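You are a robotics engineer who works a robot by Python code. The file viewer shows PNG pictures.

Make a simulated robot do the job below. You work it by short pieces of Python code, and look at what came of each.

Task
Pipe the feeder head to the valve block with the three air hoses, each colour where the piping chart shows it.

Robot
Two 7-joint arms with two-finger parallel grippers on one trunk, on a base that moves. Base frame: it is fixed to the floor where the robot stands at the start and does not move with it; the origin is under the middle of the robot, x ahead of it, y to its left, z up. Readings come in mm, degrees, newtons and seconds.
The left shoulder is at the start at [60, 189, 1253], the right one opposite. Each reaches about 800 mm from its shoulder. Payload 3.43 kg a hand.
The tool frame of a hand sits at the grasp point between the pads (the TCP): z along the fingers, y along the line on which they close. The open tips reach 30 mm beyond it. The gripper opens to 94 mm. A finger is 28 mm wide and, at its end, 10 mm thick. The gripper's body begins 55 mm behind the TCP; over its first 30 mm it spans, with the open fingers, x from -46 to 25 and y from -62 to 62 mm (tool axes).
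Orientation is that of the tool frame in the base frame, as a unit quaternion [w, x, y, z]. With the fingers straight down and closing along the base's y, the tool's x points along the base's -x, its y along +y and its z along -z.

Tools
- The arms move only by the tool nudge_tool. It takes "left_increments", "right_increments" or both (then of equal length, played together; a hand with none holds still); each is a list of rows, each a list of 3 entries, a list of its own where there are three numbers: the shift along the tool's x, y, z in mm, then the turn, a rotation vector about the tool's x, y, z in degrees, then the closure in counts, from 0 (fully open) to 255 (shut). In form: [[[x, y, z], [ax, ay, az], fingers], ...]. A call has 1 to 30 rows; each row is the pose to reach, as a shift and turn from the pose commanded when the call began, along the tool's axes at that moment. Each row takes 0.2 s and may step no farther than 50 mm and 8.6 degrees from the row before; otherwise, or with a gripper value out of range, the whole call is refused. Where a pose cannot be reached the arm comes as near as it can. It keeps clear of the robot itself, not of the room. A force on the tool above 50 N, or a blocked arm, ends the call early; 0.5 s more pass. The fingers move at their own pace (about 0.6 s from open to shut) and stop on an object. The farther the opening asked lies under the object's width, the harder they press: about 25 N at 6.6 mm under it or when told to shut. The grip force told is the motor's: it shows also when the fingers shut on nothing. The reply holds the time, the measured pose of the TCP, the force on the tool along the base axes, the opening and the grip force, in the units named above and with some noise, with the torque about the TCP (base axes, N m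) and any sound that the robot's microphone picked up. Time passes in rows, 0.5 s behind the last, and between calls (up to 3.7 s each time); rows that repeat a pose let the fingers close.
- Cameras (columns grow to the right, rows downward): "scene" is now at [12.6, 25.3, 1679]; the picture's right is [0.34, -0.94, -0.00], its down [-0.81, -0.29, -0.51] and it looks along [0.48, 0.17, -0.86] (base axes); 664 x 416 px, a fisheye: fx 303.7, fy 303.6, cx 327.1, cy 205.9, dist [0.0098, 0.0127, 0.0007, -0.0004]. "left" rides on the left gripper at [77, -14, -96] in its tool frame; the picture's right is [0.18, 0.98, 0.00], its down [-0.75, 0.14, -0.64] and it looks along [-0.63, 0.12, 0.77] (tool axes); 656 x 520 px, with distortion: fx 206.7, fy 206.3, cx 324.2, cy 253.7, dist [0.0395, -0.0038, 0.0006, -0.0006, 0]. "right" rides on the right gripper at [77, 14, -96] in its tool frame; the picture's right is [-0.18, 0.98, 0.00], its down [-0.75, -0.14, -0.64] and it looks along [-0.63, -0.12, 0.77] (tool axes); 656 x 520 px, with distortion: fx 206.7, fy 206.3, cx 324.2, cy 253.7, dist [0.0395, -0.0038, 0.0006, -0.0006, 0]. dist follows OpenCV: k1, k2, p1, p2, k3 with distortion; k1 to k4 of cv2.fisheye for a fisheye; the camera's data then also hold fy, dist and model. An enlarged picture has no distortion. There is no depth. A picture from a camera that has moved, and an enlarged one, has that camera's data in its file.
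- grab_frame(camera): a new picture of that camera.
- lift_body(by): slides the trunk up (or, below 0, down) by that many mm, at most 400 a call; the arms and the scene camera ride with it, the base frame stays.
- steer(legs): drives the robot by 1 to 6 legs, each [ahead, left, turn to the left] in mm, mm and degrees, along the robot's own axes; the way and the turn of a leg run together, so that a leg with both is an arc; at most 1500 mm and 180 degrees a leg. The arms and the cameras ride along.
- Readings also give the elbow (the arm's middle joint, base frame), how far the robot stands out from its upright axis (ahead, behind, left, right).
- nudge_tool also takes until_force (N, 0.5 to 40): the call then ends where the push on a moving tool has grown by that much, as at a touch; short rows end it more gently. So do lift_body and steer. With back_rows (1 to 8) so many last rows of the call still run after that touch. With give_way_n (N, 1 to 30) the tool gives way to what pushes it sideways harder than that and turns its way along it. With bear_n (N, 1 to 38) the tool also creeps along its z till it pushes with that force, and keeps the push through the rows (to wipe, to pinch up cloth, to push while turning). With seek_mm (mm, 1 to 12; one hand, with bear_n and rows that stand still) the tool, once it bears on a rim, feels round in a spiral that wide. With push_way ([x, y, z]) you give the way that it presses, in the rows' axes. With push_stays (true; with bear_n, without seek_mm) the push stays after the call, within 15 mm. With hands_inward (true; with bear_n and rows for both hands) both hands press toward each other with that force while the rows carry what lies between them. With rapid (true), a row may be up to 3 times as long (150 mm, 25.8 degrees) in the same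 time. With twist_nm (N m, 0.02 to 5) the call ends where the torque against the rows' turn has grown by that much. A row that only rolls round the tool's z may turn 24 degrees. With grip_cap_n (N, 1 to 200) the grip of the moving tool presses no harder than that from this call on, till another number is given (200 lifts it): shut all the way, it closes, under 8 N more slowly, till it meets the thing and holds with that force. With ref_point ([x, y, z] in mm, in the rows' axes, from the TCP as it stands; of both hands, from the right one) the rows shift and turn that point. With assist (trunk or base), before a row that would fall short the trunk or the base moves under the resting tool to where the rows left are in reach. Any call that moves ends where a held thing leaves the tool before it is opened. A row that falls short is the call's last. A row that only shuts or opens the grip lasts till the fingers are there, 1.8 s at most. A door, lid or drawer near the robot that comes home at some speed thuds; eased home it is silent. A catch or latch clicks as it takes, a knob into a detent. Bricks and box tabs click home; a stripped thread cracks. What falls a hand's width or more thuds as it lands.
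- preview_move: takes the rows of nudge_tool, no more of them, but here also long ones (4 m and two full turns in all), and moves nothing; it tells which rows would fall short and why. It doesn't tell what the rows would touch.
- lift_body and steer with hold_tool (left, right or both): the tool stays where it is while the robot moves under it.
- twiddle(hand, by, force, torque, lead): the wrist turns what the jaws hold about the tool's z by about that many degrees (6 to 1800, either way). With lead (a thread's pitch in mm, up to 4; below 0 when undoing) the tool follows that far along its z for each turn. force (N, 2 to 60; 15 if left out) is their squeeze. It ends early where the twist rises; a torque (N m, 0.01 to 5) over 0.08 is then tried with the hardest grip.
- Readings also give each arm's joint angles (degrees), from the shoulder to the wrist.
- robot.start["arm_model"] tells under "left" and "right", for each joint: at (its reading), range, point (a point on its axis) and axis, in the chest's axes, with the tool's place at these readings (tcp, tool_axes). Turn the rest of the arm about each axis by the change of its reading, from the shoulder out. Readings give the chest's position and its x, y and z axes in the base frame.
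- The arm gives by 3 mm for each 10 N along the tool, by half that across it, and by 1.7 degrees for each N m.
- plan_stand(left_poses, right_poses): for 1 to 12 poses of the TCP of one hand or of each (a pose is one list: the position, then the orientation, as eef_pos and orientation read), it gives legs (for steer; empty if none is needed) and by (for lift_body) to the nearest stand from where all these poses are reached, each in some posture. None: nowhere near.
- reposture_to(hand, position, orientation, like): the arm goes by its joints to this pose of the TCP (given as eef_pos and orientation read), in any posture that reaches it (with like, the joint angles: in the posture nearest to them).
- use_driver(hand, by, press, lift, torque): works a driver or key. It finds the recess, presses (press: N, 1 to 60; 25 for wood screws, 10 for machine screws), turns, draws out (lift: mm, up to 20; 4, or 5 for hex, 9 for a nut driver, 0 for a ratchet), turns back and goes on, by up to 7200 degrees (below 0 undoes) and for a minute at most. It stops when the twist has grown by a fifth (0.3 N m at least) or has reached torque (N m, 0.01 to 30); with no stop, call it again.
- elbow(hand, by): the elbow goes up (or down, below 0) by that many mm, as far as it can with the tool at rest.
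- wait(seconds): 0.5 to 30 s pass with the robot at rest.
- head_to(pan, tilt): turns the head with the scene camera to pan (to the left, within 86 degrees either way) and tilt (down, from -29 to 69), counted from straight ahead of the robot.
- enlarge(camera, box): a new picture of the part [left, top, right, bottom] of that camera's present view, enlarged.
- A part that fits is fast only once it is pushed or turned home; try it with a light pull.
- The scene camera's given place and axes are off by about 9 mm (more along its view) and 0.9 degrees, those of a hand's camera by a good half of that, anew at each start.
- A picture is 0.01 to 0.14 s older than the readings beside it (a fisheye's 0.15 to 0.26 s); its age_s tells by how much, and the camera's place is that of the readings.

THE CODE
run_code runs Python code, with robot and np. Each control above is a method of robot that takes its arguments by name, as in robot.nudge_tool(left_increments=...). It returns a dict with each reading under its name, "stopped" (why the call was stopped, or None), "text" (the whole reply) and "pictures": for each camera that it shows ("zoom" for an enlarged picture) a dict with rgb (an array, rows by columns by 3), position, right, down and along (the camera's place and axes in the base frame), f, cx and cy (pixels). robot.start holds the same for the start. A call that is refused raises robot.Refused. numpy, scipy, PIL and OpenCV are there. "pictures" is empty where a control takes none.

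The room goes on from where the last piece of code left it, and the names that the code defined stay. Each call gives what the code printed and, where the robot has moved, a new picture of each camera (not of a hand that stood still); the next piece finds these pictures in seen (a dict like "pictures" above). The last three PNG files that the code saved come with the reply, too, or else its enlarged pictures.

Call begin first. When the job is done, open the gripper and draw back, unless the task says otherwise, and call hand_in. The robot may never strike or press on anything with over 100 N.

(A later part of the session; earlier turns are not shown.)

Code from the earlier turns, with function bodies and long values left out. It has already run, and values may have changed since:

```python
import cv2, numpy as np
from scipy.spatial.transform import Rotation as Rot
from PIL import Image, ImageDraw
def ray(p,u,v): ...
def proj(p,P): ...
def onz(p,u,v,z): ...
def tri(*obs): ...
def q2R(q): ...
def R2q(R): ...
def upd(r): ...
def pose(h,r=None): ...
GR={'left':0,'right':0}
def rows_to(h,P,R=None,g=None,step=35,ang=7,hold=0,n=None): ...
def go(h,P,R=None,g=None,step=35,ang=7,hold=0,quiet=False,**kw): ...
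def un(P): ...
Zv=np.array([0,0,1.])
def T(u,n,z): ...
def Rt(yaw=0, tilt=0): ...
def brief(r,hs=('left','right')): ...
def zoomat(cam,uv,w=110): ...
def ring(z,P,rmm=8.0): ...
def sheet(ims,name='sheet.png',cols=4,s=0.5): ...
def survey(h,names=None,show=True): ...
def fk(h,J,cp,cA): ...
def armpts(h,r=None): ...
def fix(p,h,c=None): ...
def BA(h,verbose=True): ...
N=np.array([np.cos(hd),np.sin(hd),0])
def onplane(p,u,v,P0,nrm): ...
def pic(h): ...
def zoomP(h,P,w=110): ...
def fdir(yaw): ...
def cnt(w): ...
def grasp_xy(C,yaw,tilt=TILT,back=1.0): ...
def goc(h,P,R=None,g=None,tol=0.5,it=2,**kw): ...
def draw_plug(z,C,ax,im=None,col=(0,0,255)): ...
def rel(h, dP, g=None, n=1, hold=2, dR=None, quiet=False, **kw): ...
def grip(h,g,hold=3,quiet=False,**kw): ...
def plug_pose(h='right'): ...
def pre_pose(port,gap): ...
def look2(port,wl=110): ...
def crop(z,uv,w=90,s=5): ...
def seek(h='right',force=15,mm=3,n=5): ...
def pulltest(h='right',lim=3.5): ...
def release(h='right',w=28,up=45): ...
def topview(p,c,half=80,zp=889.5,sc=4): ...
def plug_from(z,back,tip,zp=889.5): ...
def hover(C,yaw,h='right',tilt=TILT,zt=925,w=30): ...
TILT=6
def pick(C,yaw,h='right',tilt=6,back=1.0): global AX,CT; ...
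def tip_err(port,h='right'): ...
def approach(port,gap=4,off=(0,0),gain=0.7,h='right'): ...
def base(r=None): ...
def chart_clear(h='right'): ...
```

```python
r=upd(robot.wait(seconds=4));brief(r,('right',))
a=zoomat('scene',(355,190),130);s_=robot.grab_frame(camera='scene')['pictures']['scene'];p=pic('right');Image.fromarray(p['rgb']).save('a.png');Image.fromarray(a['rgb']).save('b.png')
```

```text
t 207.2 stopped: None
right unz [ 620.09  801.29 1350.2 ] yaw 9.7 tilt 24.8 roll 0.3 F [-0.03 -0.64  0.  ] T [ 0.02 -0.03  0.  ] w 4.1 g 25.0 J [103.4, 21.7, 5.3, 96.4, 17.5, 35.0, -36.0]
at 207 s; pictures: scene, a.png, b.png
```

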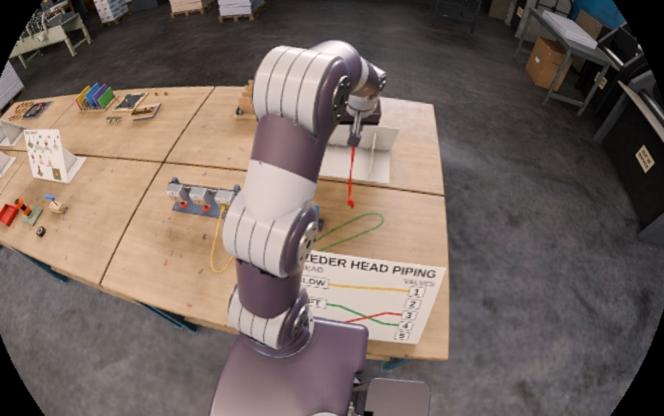

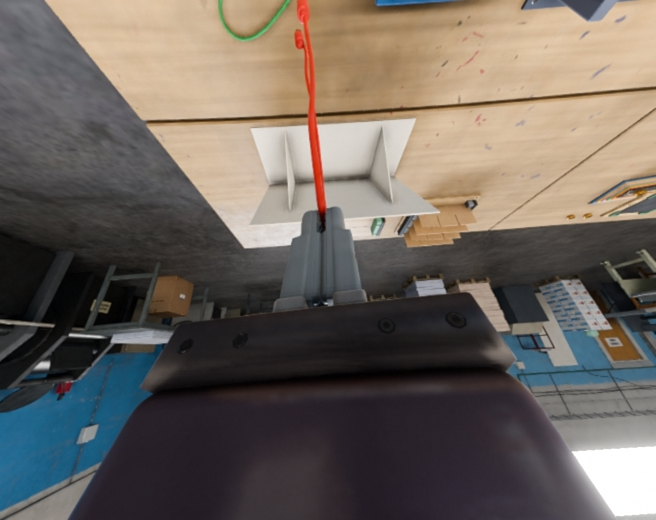

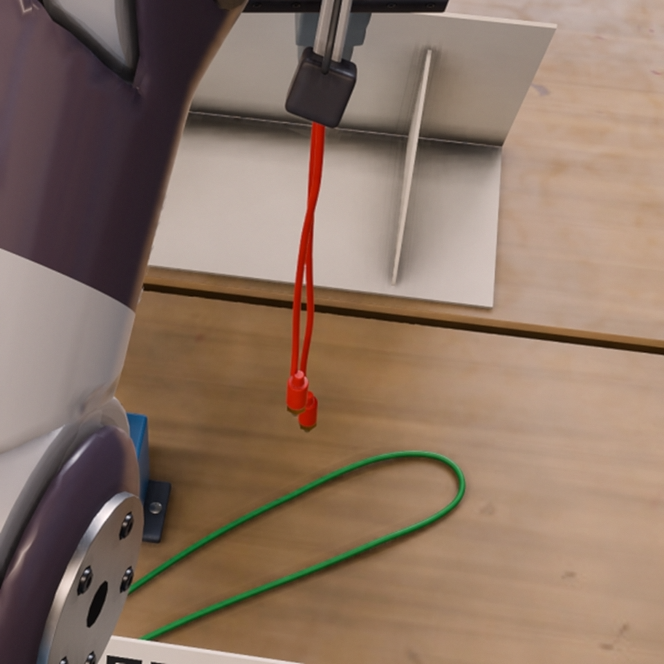

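```python
pv=robot.preview_move(right_increments=rows_to('right',T(600,690,1450),Rt(0,25)))['text'];print(pv)
if 'every row' in pv:
    r=go('right',T(600,690,1450),Rt(0,25),step=8,ang=2,hold=3)
    r=upd(robot.steer(legs=[[280,0,0]]));brief(r,('right',));print(base())
```

```text
every row is in reach
t 215.5 stopped: None
right unz [ 599.2  688.6 1449.6] yaw 0.3 tilt 25.3 roll -0.1 F [-0.39 -0.45 -0.6 ] T [-0.03 -0.04 -0.01] w 4.1 g 25.1 J [101.9, -3.2, 1.6, 112.9, 7.5, 44.2, -16.9]
  | right joints allow a turn about the tool's z of: [190.0, -150.0]
t 218.0 stopped: None
right unz [ 312.02  690.78 1449.8 ] yaw 0.7 tilt 25.2 roll -0.2 F [-0.55 -0.18 -0.5 ] T [-0.03  0.01  0.02] w 4.1 g 25.1 J [101.8, -3.2, 1.6, 112.9, 7.4, 44.2, -16.7]
(np.float64(315.09609336254533), np.float64(131.4204396114323), 89.63999999999999)
at 218 s; pictures: scene, right, left
```

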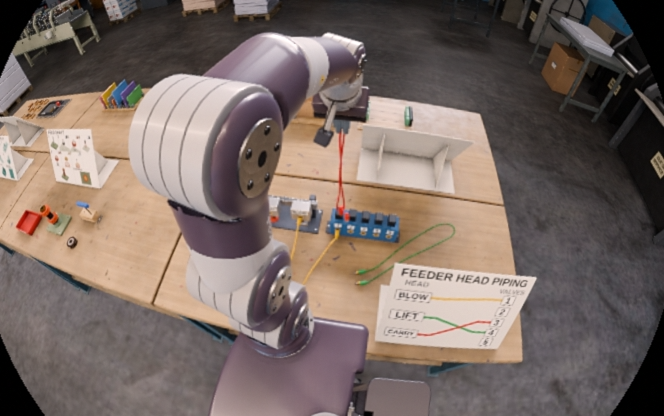

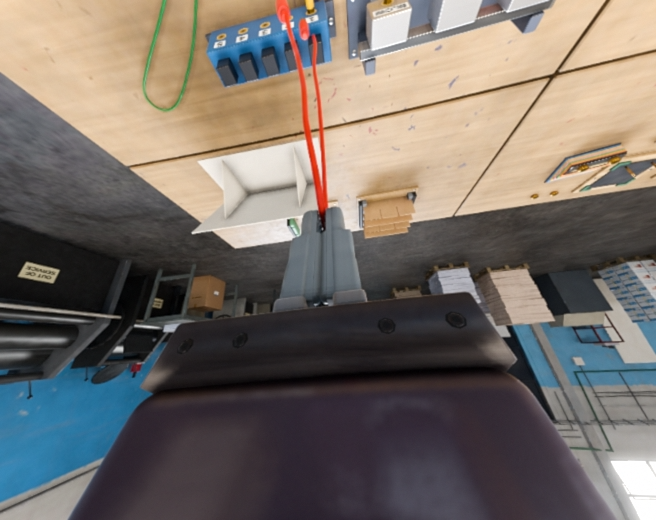

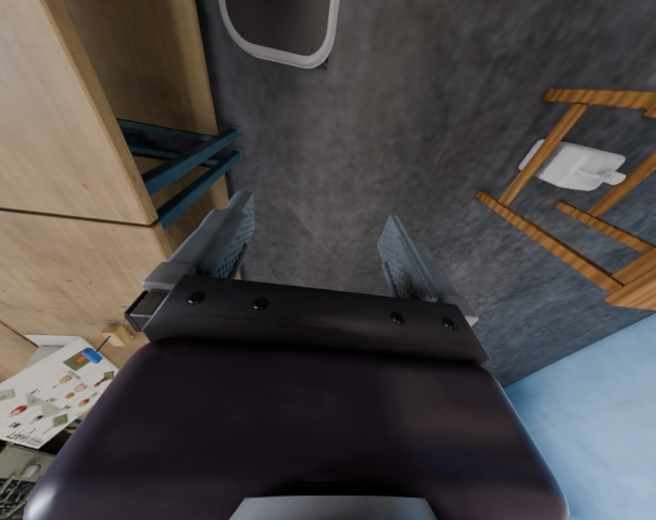

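```python
r=upd(robot.steer(legs=[[220,130,0]]));print(base(),r['stopped'])
r=upd(robot.wait(seconds=3))
r=go('right',T(90,570,1350),Rt(0,12),step=10,ang=2,hold=8)
r=upd(robot.head_to(pan=-75,tilt=60))
```

```text
(np.float64(93.38094762682499), np.float64(3.6889863534806033), 90.13999999999999) None
t 231.1 stopped: None
right unz [  88.7   571.73 1349.1 ] yaw 0.1 tilt 12.2 roll -0.4 F [-0.35 -0.1  -0.2 ] T [-0.05 -0.02  0.02] w 4.1 g 24.7 J [99.2, 8.5, 7.4, 110.8, 2.5, 41.2, -11.1]
  | right joints allow a turn about the tool's z of: [180.0, -160.0]
at 232 s; pictures: scene, right, left
```

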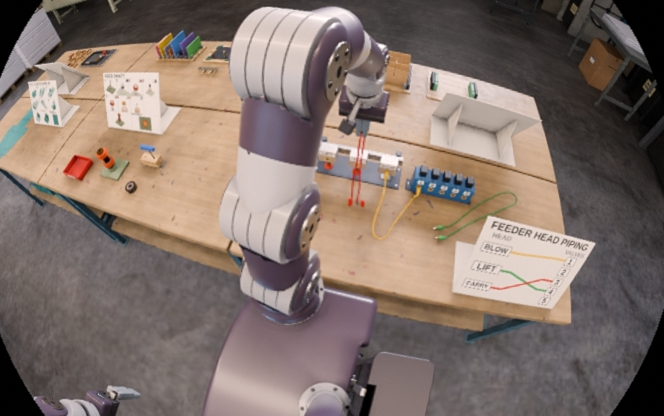

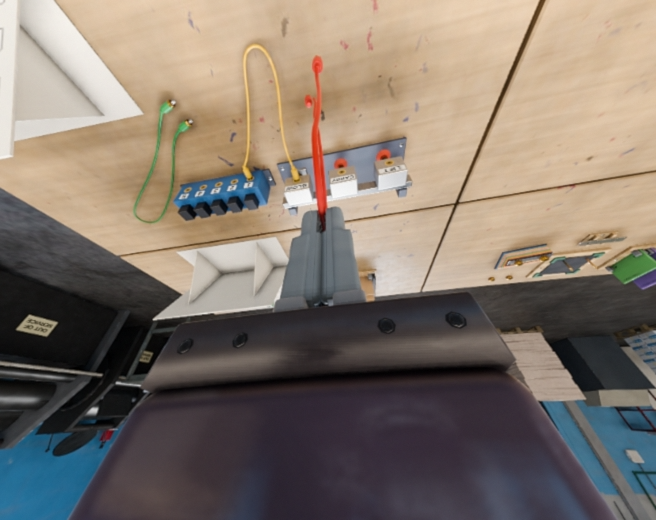

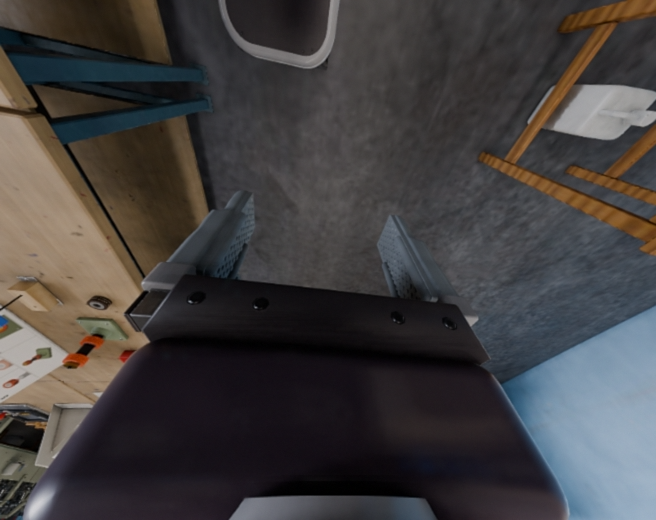

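```python
def path(h,pts,step=12,hold=2,g=None,**kw):
    p0,R0=pose(h);rows=[];pp,Rp=p0,R0
    for P,R in pts:
        rv=Rot.from_matrix(Rp.T@R).as_rotvec();n=max(1,int(np.ceil(max(np.linalg.norm(P-pp)/step,np.degrees(np.linalg.norm(rv))/5))))
        for i in range(1,n+1):
            Pi=pp+(P-pp)*i/n;Ri=Rp@Rot.from_rotvec(rv*i/n).as_matrix()
            rows.append([list(map(float,R0.T@(Pi-p0))),list(map(float,Rot.from_matrix(R0.T@Ri).as_rotvec(degrees=True))),GR[h]])
        pp,Rp=P,R
    rows+=[rows[-1]]*hold
    assert len(rows)<=30,len(rows)
    r=upd(robot.nudge_tool(**{h+'_increments':rows},**kw));brief(r,(h,));return r
r=path('right',[(T(60,568,1325),Rt(0,10)),(T(-20,562,1275),Rt(0,7)),(T(-130,555,1175),Rt(0,3))],step=12,hold=1)
a=zoomat('scene',(335,205),110)
```

```text
t 241.7 stopped: None
right unz [-129.97  553.52 1176.3 ] yaw -0.2 tilt 3.0 roll 0.2 F [-0.1   0.35 -0.4 ] T [ 0.02  0.01 -0.03] w 4.0 g 25.4 J [64.9, 30.4, 17.8, 102.6, -2.5, 26.4, 27.4]
  | right joints allow a turn about the tool's z of: [140.0, -200.0]
at 242 s; pictures: scene, right, 341_zoom.png
```

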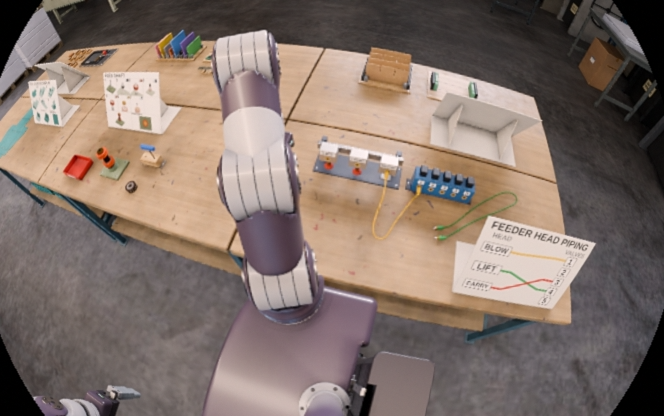

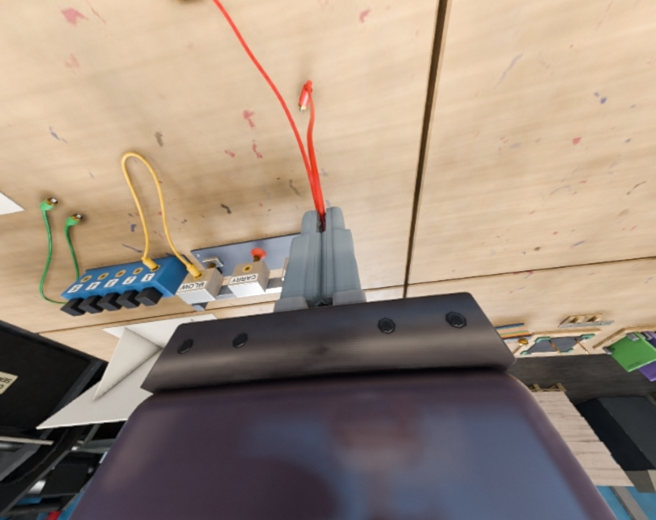

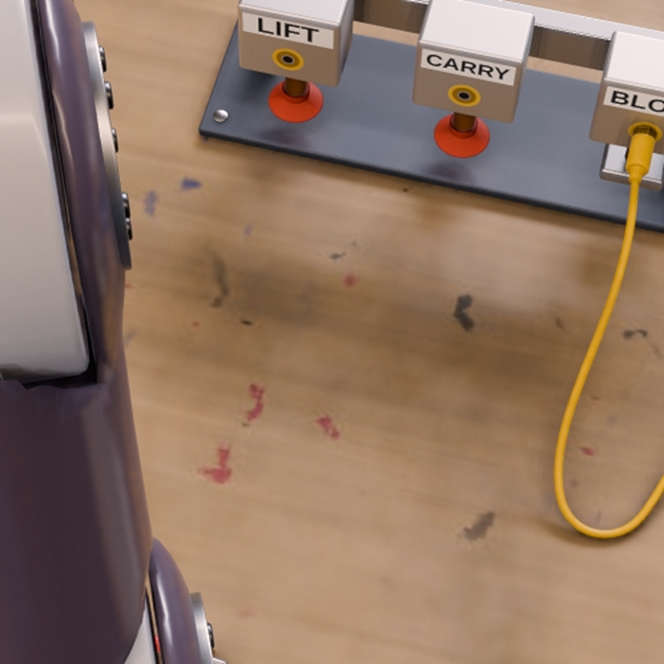

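```python
p=pic('right');print(un(onz(p,304,105,889)),un(onz(p,215,0,889)))
r=go('right',T(-130,555,1176),Rt(-5,-18),step=10,ang=3,hold=2)
p=pic('right');Image.fromarray(topview(p,(-80,520),half=220,zp=886,sc=1.6)).save('a.png')
```

```text
[-106.99  517.18  889.  ] [-33.13 407.71 889.  ]
t 247.8 stopped: None
right unz [-130.46  555.4  1177.  ] yaw -4.9 tilt -18.1 roll 0.1 F [-0.28 -1.08 -0.5 ] T [ 0.02 -0.03  0.01] w 4.0 g 24.9 J [69.5, 43.2, 11.3, 87.4, 9.4, 54.7, 18.7]
  | right joints allow a turn about the tool's z of: [150.0, -190.0]
at 248 s; pictures: scene, right, a.png
```

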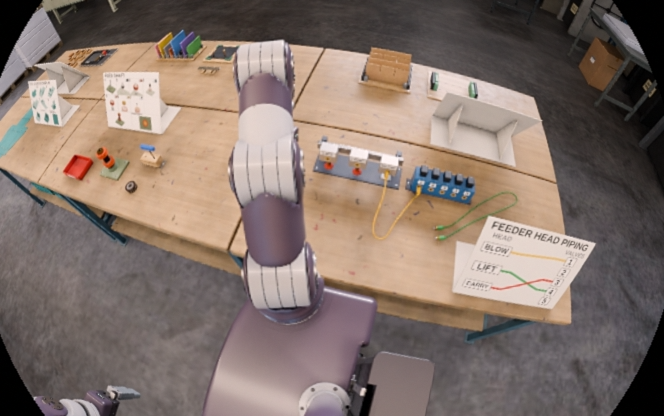

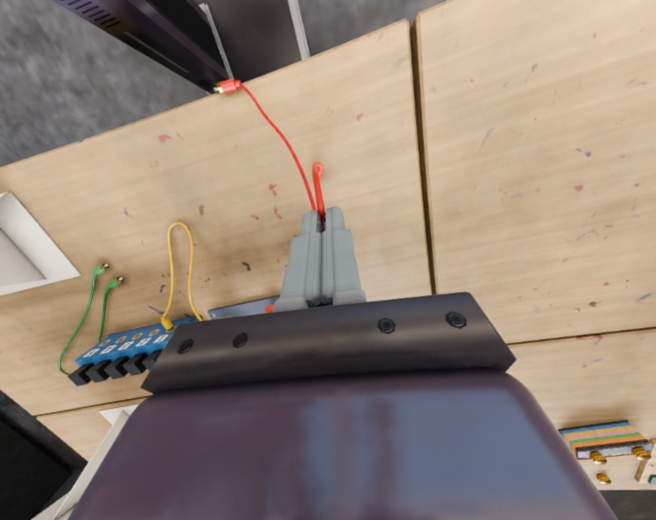

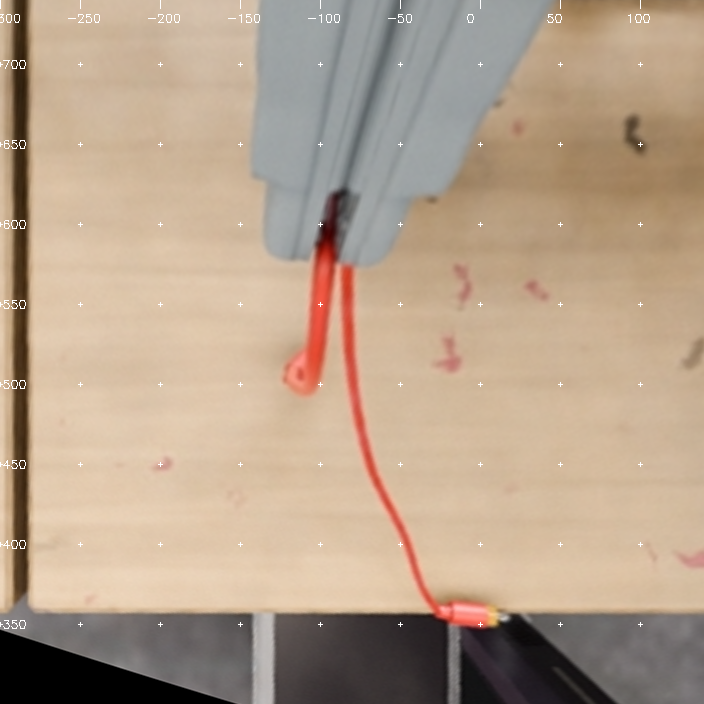

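```python
r=path('right',[(T(-130,620,1200),Rt(-5,-8)),(T(-170,700,1185),Rt(0,3))],step=8,hold=3)
p=pic('right');Image.fromarray(topview(p,(-100,560),half=220,zp=886,sc=1.6)).save('a.png')
```

```text
t 255.6 stopped: None
right unz [-170.36  699.81 1184.6 ] yaw -0.1 tilt 3.0 roll 0.1 F [-0.43  0.11  0.2 ] T [0.03 0.01 0.04] w 4.0 g 25.2 J [67.6, 58.3, 3.3, 62.2, -1.1, 53.4, 23.1]
  | right joints allow a turn about the tool's z of: [150.0, -190.0]
at 256 s; pictures: scene, right, a.png
```

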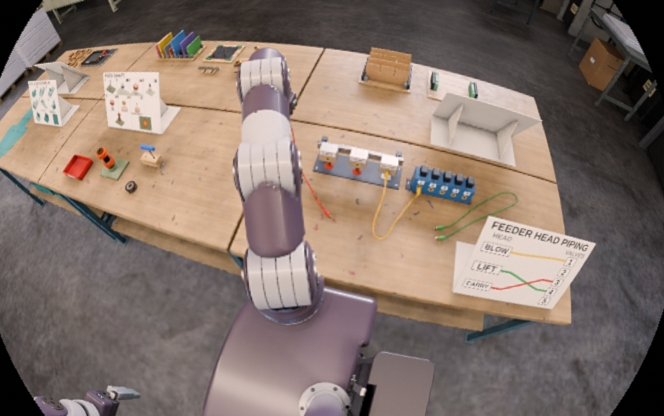

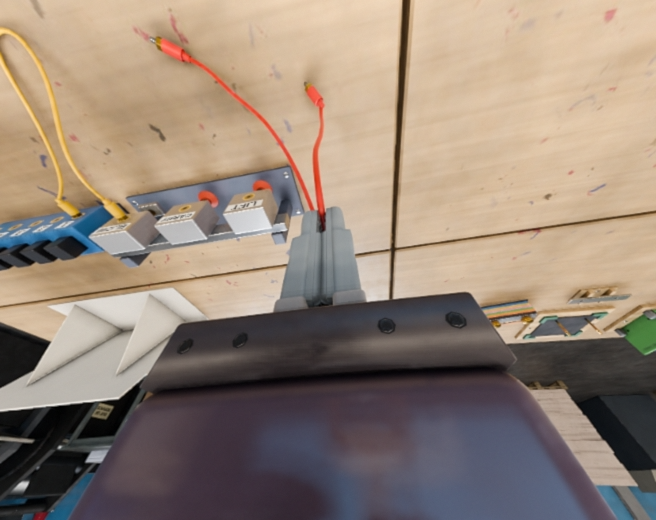

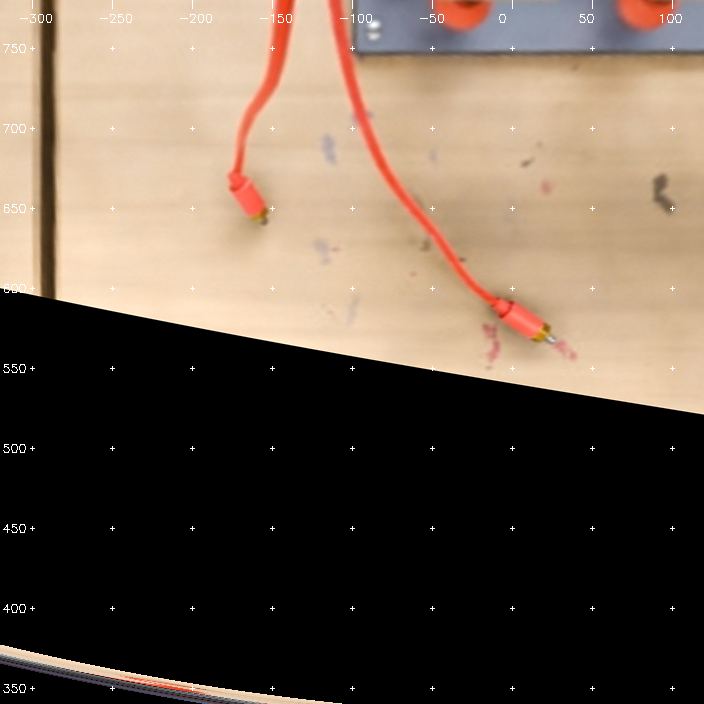

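```python
r=path('right',[(T(-250,660,1130),Rt(-20,2)),(T(-340,620,1030),Rt(-40,0)),(T(-385,600,940),Rt(-50,0))],step=13,hold=2)
p=pic('right');Image.fromarray(topview(p,(-200,600),half=250,zp=886,sc=1.5)).save('a.png')
```

```text
t 263.7 stopped: None
right unz [-329.83  622.13 1039.  ] yaw -38.2 tilt 0.1 roll -0.1 F [ 0.08 -0.07 -0.1 ] T [ 0.03  0.04 -0.04] w 4.0 g 24.9 J [49.7, 85.9, 0.0, 39.2, -0.2, 54.8, 78.6]
  | right hand out of reach, approached as far as the arm can: row 20 (row 20: joint 6 at its end (1 is at the shoulder); short by 14.0 mm and 2.0 degrees)
  | right joints allow a turn about the tool's z of: [90.0, -250.0]
at 264 s; pictures: scene, right, a.png
```

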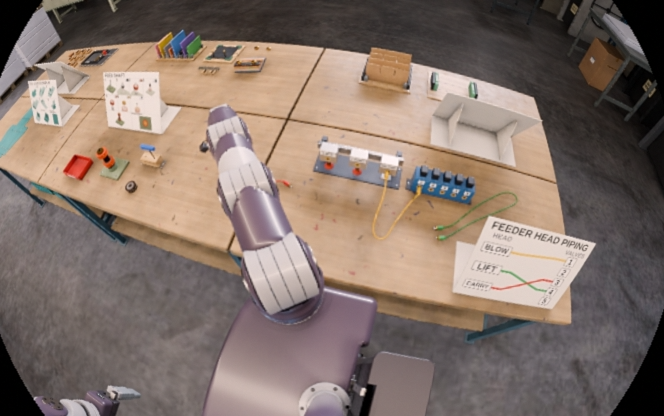

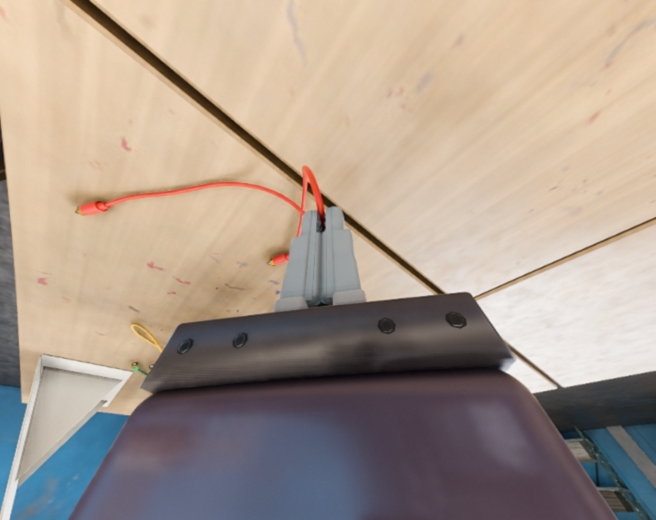

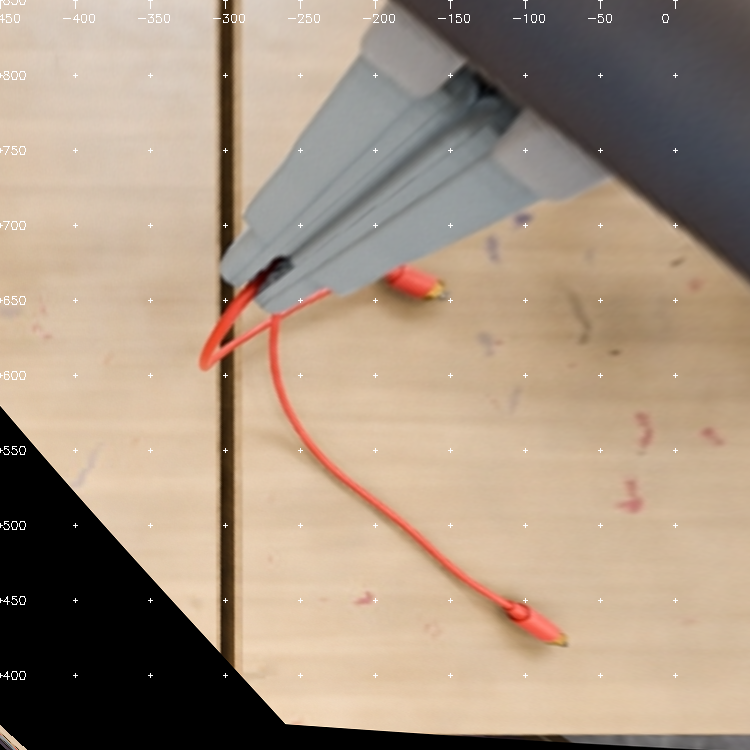

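```python
r=upd(robot.steer(legs=[[170,-90,0]],hold_tool='right'));print(base(),r['stopped'])
r=path('right',[(T(-330,640,1060),Rt(10,0)),(T(-330,650,1060),Rt(50,0))],step=8,hold=3)
r=upd(robot.head_to(pan=-75,tilt=62))
a=zoomat('scene',(350,200),180)
```

```text
(np.float64(-81.3052139205678), np.float64(97.32698592543954), 89.73999999999998) None
t 272.6 stopped: None
right unz [-331.93  649.91 1060.6 ] yaw 50.2 tilt 0.1 roll -0.2 F [ 0.37 -1.25  0.1 ] T [0.01 0.02 0.01] w 4.0 g 24.9 J [61.6, 47.5, 24.7, 86.4, -0.7, 21.1, -21.2]
  | right joints allow a turn about the tool's z of: [190.0, -150.0]
at 274 s; pictures: scene, right, left, 356_zoom.png
```

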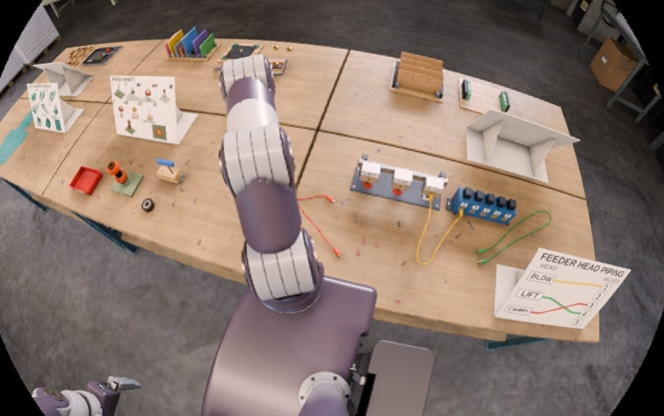

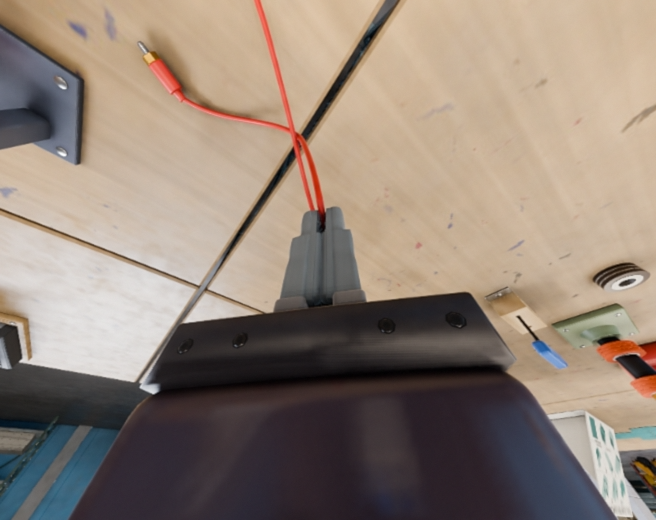

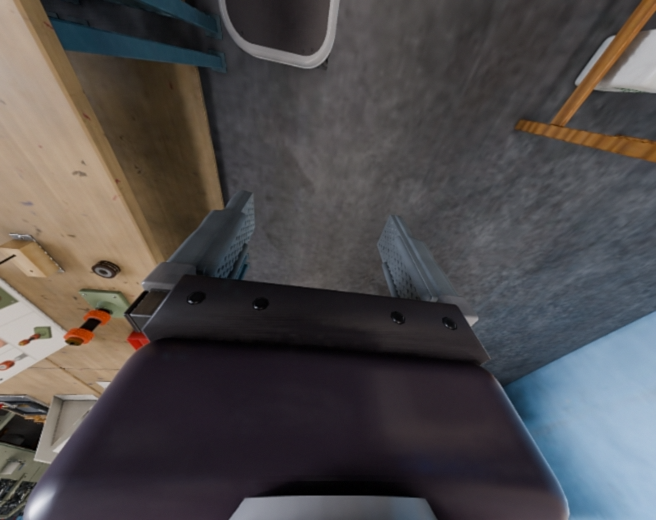

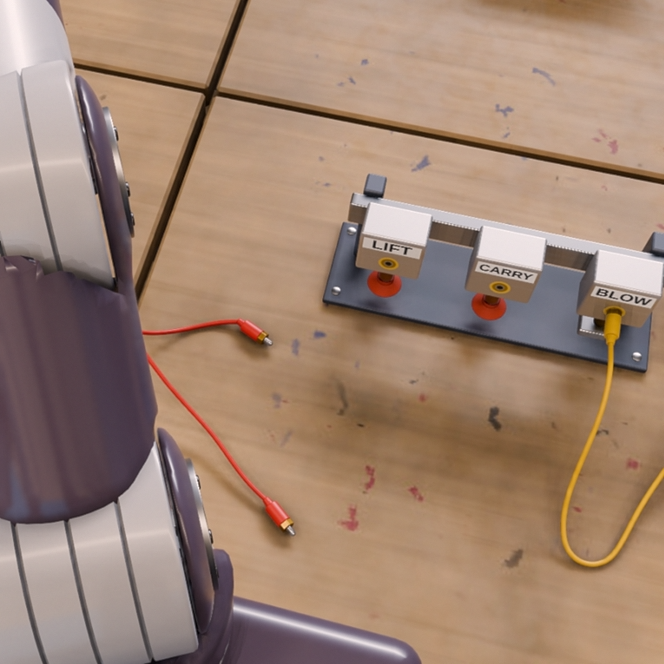

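```python
p=pic('right');print(un(onz(p,530,315,890)))
r=path('right',[(T(-385,670,990),Rt(60,0)),(T(-415,680,916),Rt(70,0))],step=9,hold=3)
a=zoomat('scene',(300,210),150)
```

```text
[-864.65  619.85  890.  ]
t 278.7 stopped: None
right unz [-413.91  680.56  916.1 ] yaw 69.9 tilt -0.1 roll 0.1 F [ 0.84 -0.86 -0.4 ] T [-0.   -0.04  0.01] w 4.0 g 24.6 J [54.8, 86.2, 12.9, 49.5, 0.2, 31.4, -35.0]
  | right joints allow a turn about the tool's z of: [200.0, -130.0]
at 279 s; pictures: scene, right, 360_zoom.png
```

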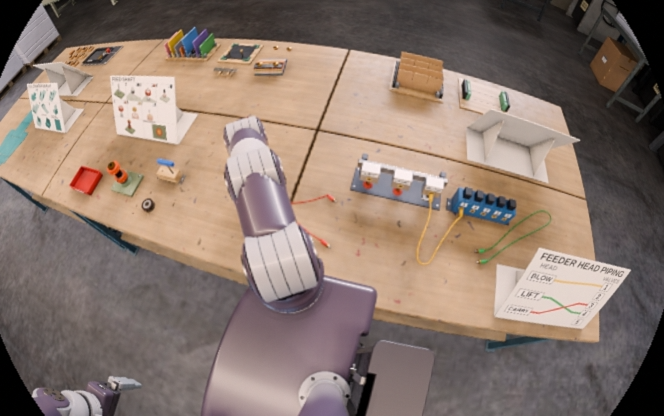

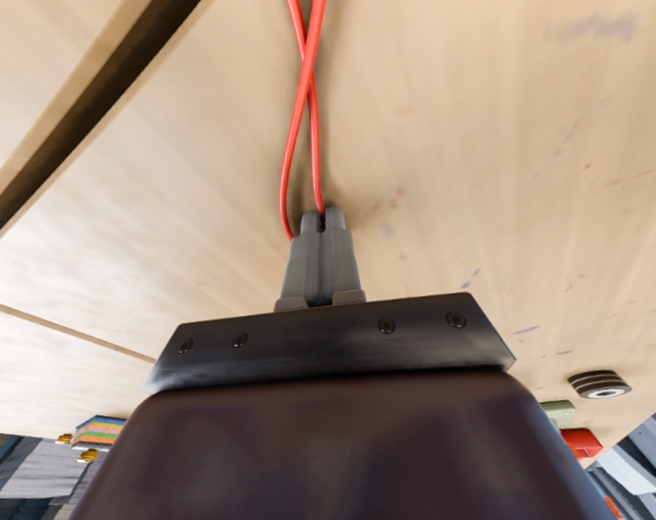

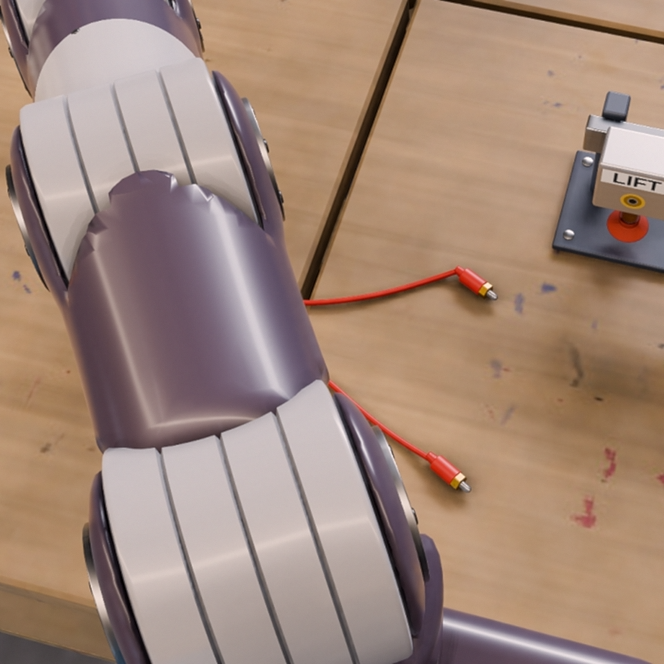

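```python
r=rel('right',-3*Zv,n=2,hold=1,quiet=True)
r=grip('right',cnt(16),quiet=True)
r=rel('right',60*Zv,n=5,hold=1,quiet=True)
r=go('right',T(-300,640,1150),Rt(30,0),quiet=True)
p=pic('right');Image.fromarray(topview(p,(-260,620),half=250,zp=886,sc=1.5)).save('a.png')
r=go('right',T(-400,480,1240),Rt(70,0),quiet=True)
r=go('right',T(-460,290,1250),Rt(90,0),quiet=True)
r=upd(robot.steer(legs=[[-60,80,0],[0,0,-90]]));print(base(),r['stopped'])
r=upd(robot.head_to(pan=0,tilt=55));brief(r)
```

```text
(np.float64(-17.6420577347964), np.float64(19.949130278839487), 1.6400000000000006) None
t 294.9 stopped: None
left unz [-211.66  339.06 1240.8 ] yaw 0.4 tilt -0.1 roll 0.1 F [ 0.55  0.18 -0.1 ] T [-0.01 -0.    0.02] w 94.0 g 0.0 J [-0.8, 12.2, 6.7, 135.9, -0.2, 25.1, -0.1]
right unz [ 164.92  405.99 1251.1 ] yaw 1.5 tilt 0.0 roll 0.0 F [-0.45  0.39 -0.8 ] T [-0.01  0.02  0.02] w 16.0 g 0.1 J [0.7, 8.8, 22.8, 113.1, 0.0, 35.1, -0.8]
at 295 s; pictures: scene, right, left, a.png
```

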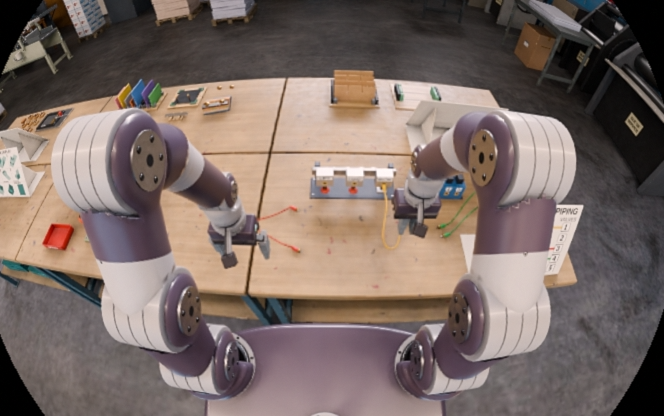

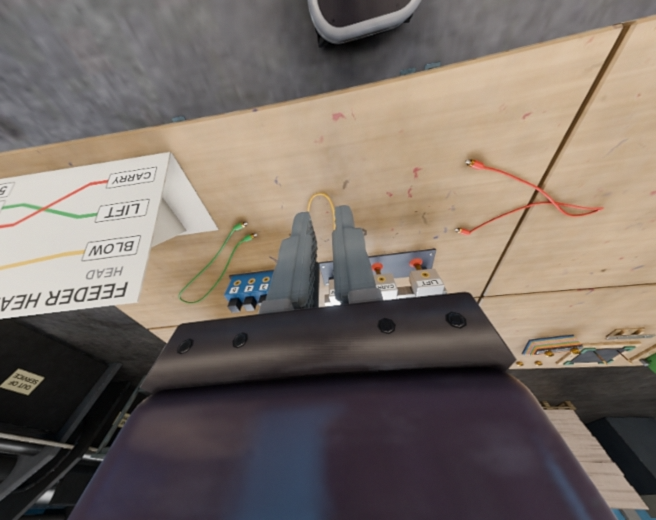

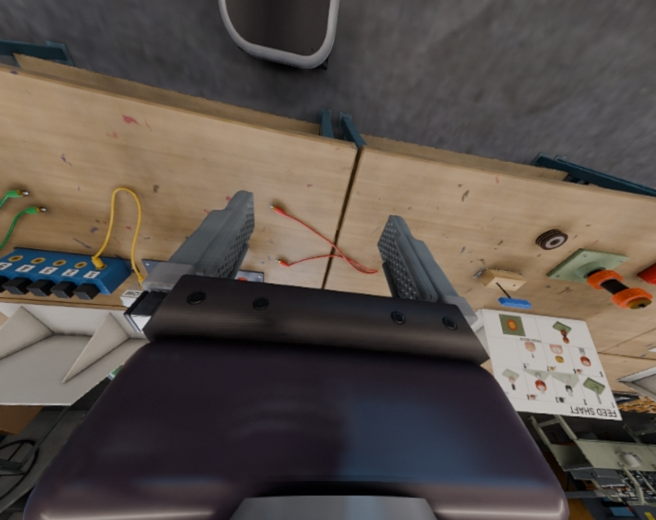

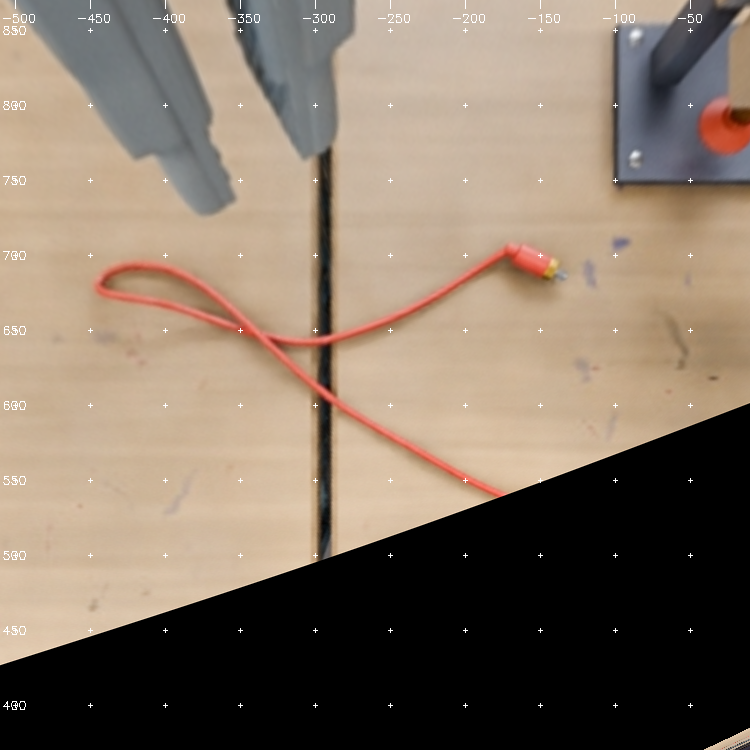

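```python
r=go('left',T(-330,370,1260),Rt(0,0),quiet=True)
r=upd(robot.steer(legs=[[0,0,-1.5],[80,120,0]]));print(base(),r['stopped'])
r=upd(robot.lift_body(by=-100))
r=go('right',T(-60,520,1100),Rt(-60,5),g=cnt(32),quiet=True)
r=go('right',T(-140,525,975),Rt(-113,6),step=20,hold=3)
z=zoomP('right',T(-140,525,889),160);Image.fromarray(z['rgb']).save('o.png')
```

```text
(np.float64(-141.2819271177227), np.float64(103.44040346935279), -0.259999999999998) None
t 305.5 stopped: None
right unz [-140.31  524.22  973.6 ] yaw -112.9 tilt 5.7 roll 0.3 F [ 1.22 -0.27 -0.5 ] T [-0.04  0.    0.01] w 31.9 g 0.0 J [-29.4, 45.0, 28.7, 80.4, -7.6, 30.4, 148.9]
  | right joints allow a turn about the tool's z of: [20.0, -320.0]
at 306 s; pictures: scene, right, left, o.png
```

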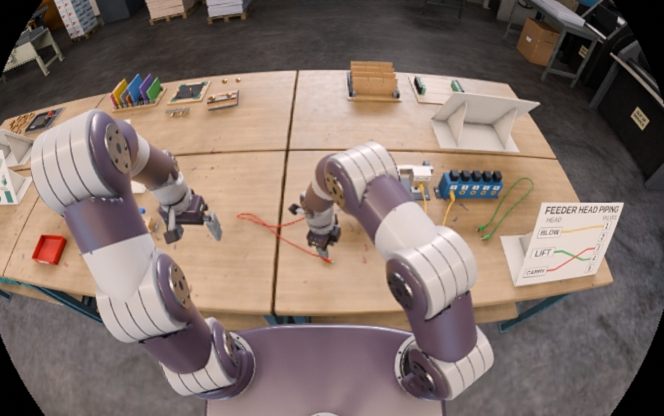

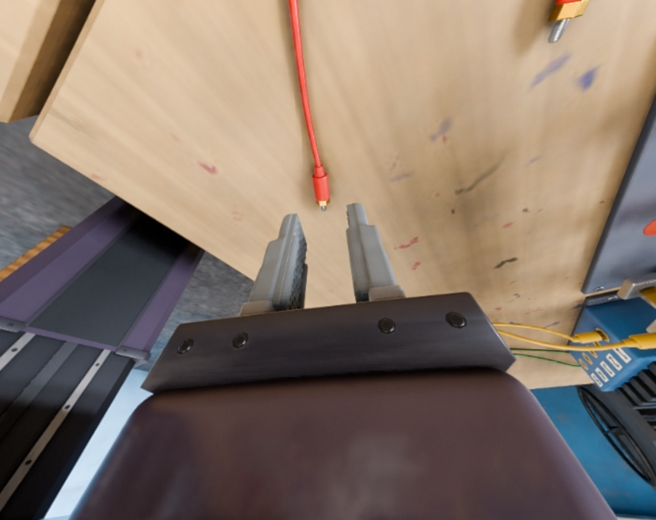

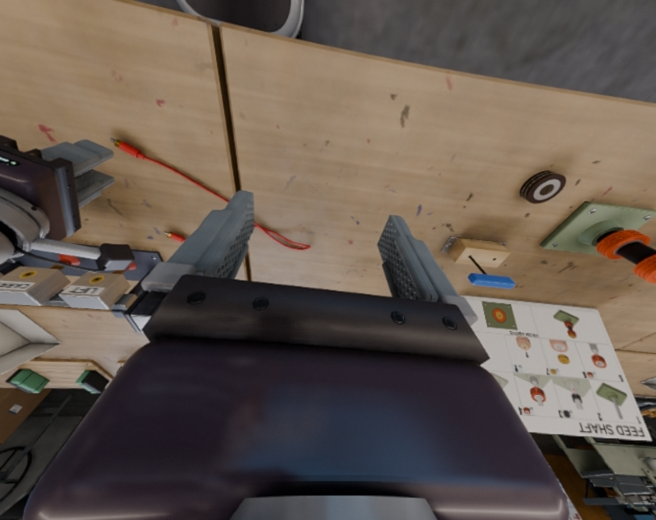

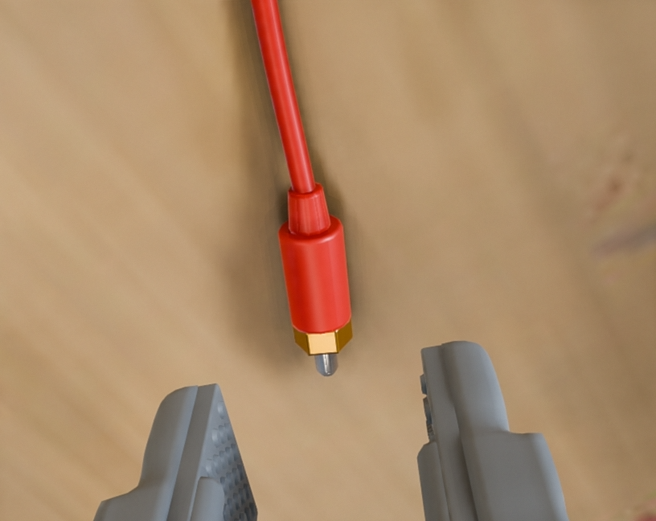

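```python
C,yaw=plug_from(z,(305,189),(327,374),zp=888.5)
z=hover(C,yaw,tilt=TILT)
r=pick(C,yaw)
```

```text
plug [-138.24  520.14  888.5 ] yaw -118.1 L 44.6
t 307.0 stopped: None
right unz [-140.17  521.33  926.1 ] yaw -118.2 tilt 5.9 roll -0.1 F [ 0.1  -0.35 -0.1 ] T [ 0.01  0.02 -0.01] w 30.1 g 0.1 J [-29.3, 53.0, 29.5, 75.0, -6.6, 27.7, 153.4]
  | right joints allow a turn about the tool's z of: [20.0, -320.0]
t 309.9 stopped: stopped in row 7 (right hand): the force on the tool changed by as much as was asked; the commanded pose now lies on the row's line, as far along as the tool got
right unz [-141.64  524.06  911.4 ] yaw -118.2 tilt 5.9 roll -0.1 F [0.11 0.43 0.1 ] T [-0.02  0.03  0.01] w 30.1 g 0.1 J [-29.3, 55.7, 29.3, 72.9, -6.7, 27.3, 153.6]
  | right joints allow a turn about the tool's z of: [20.0, -320.0]
  | stopped in row 7 (right hand): the force on the tool changed by as much as was asked; the commanded pose now lies on the row's line, as far along as the tool got
t 312.1 stopped: None
right unz [-142.41  523.93  912.  ] yaw -118.2 tilt 6.2 roll -0.0 F [-0.5  1.1  3.1] T [ 0.01 -0.03 -0.01] w 12.9 g 25.4 J [-29.5, 55.9, 29.1, 72.6, -6.9, 27.6, 153.8]
  | right joints allow a turn about the tool's z of: [20.0, -320.0]
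CT [-2.9  -1.35 23.95]
t 313.6 stopped: None
right unz [-141.34  521.81  922.  ] yaw -118.2 tilt 6.0 roll -0.0 F [-0.77  0.8  -0.7 ] T [-0.01  0.01  0.03] w 12.9 g 24.6 J [-29.5, 53.7, 29.3, 74.2, -6.7, 28.0, 153.7]
  | right joints allow a turn about the tool's z of: [20.0, -320.0]
at 314 s; pictures: scene, right, o.png, p.png
```

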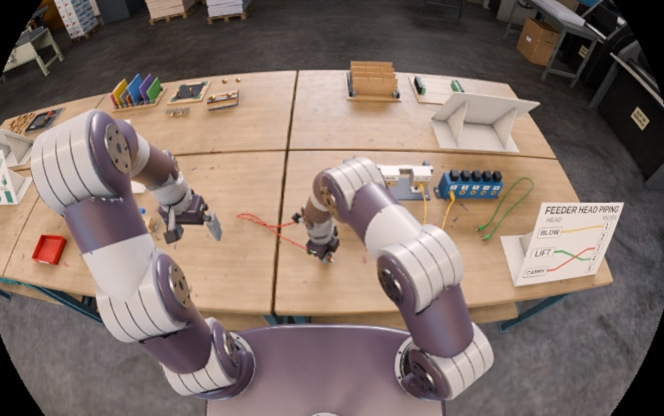

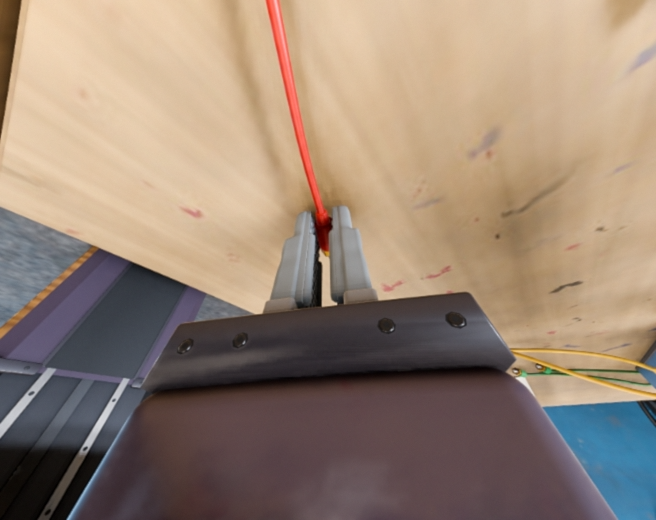

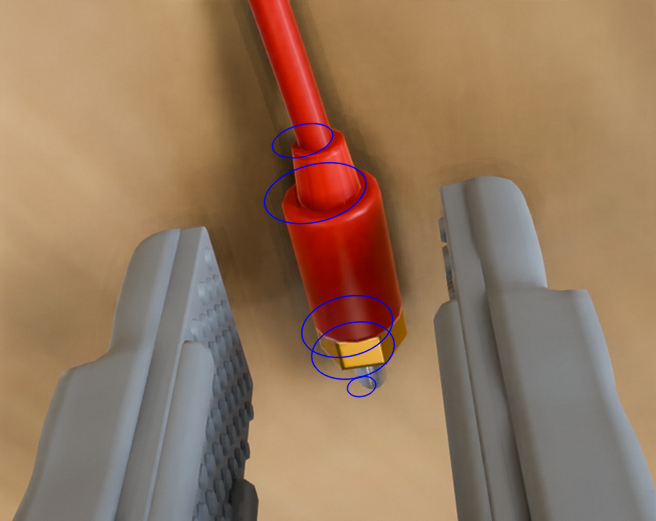

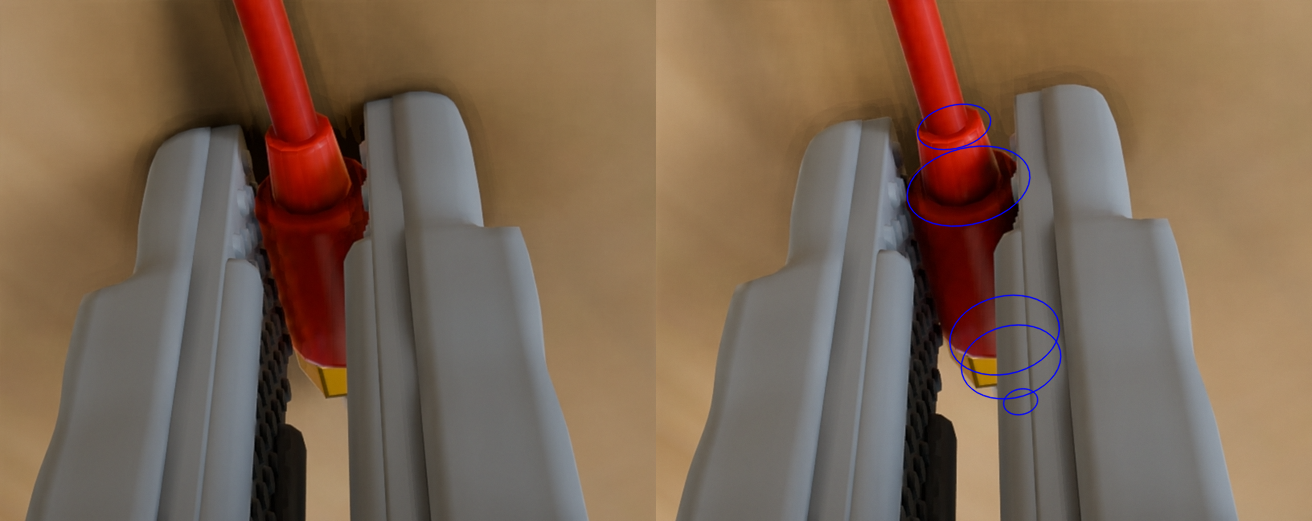

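```python
r=rel('right',[0,0,30],n=6,hold=1,quiet=True)
if r['right_gripper_width']>10:
    P,R=pre_pose('CARRY',25)
    r=go('right',T(-30,620,990),Rt(-55,6),step=10,ang=4,hold=0)
if r['right_gripper_width']>10:
    print(robot.preview_move(right_increments=rows_to('right',P+37*N,Rt(0,3)))['text'])
    r=go('right',P,R,step=10,ang=4,hold=2)
    r=go('left',T(-220,600,1110),Rt(-50,25),quiet=True)
    r=go('left',T(-125,675,1040),Rt(-70,30),hold=4,quiet=True)
    zl,zr=look2('CARRY')
```

```text
t 319.0 stopped: None
right unz [-28.66 619.58 990.7 ] yaw -54.8 tilt 6.1 roll 0.2 F [-0.73 -0.69 -0.2 ] T [0.04 0.03 0.02] w 12.9 g 24.9 J [-12.1, 48.6, 23.4, 75.8, -11.1, 30.1, 76.4]
  | right joints allow a turn about the tool's z of: [90.0, -250.0]
every row is in reach
t 322.6 stopped: None
right unz [ 69.93 695.02 995.3 ] yaw -0.3 tilt 6.1 roll -0.1 F [ 0.27  0.16 -0.8 ] T [ 0.01 -0.02 -0.02] w 12.9 g 25.1 J [2.2, 60.0, 14.6, 62.0, 0.2, 37.2, -2.2]
  | right joints allow a turn about the tool's z of: [170.0, -170.0]
tip-port [ -0.06 -26.19  -0.96] ax [ 0.  1. -0.]
at 326 s; pictures: scene, right, left, o.png
```

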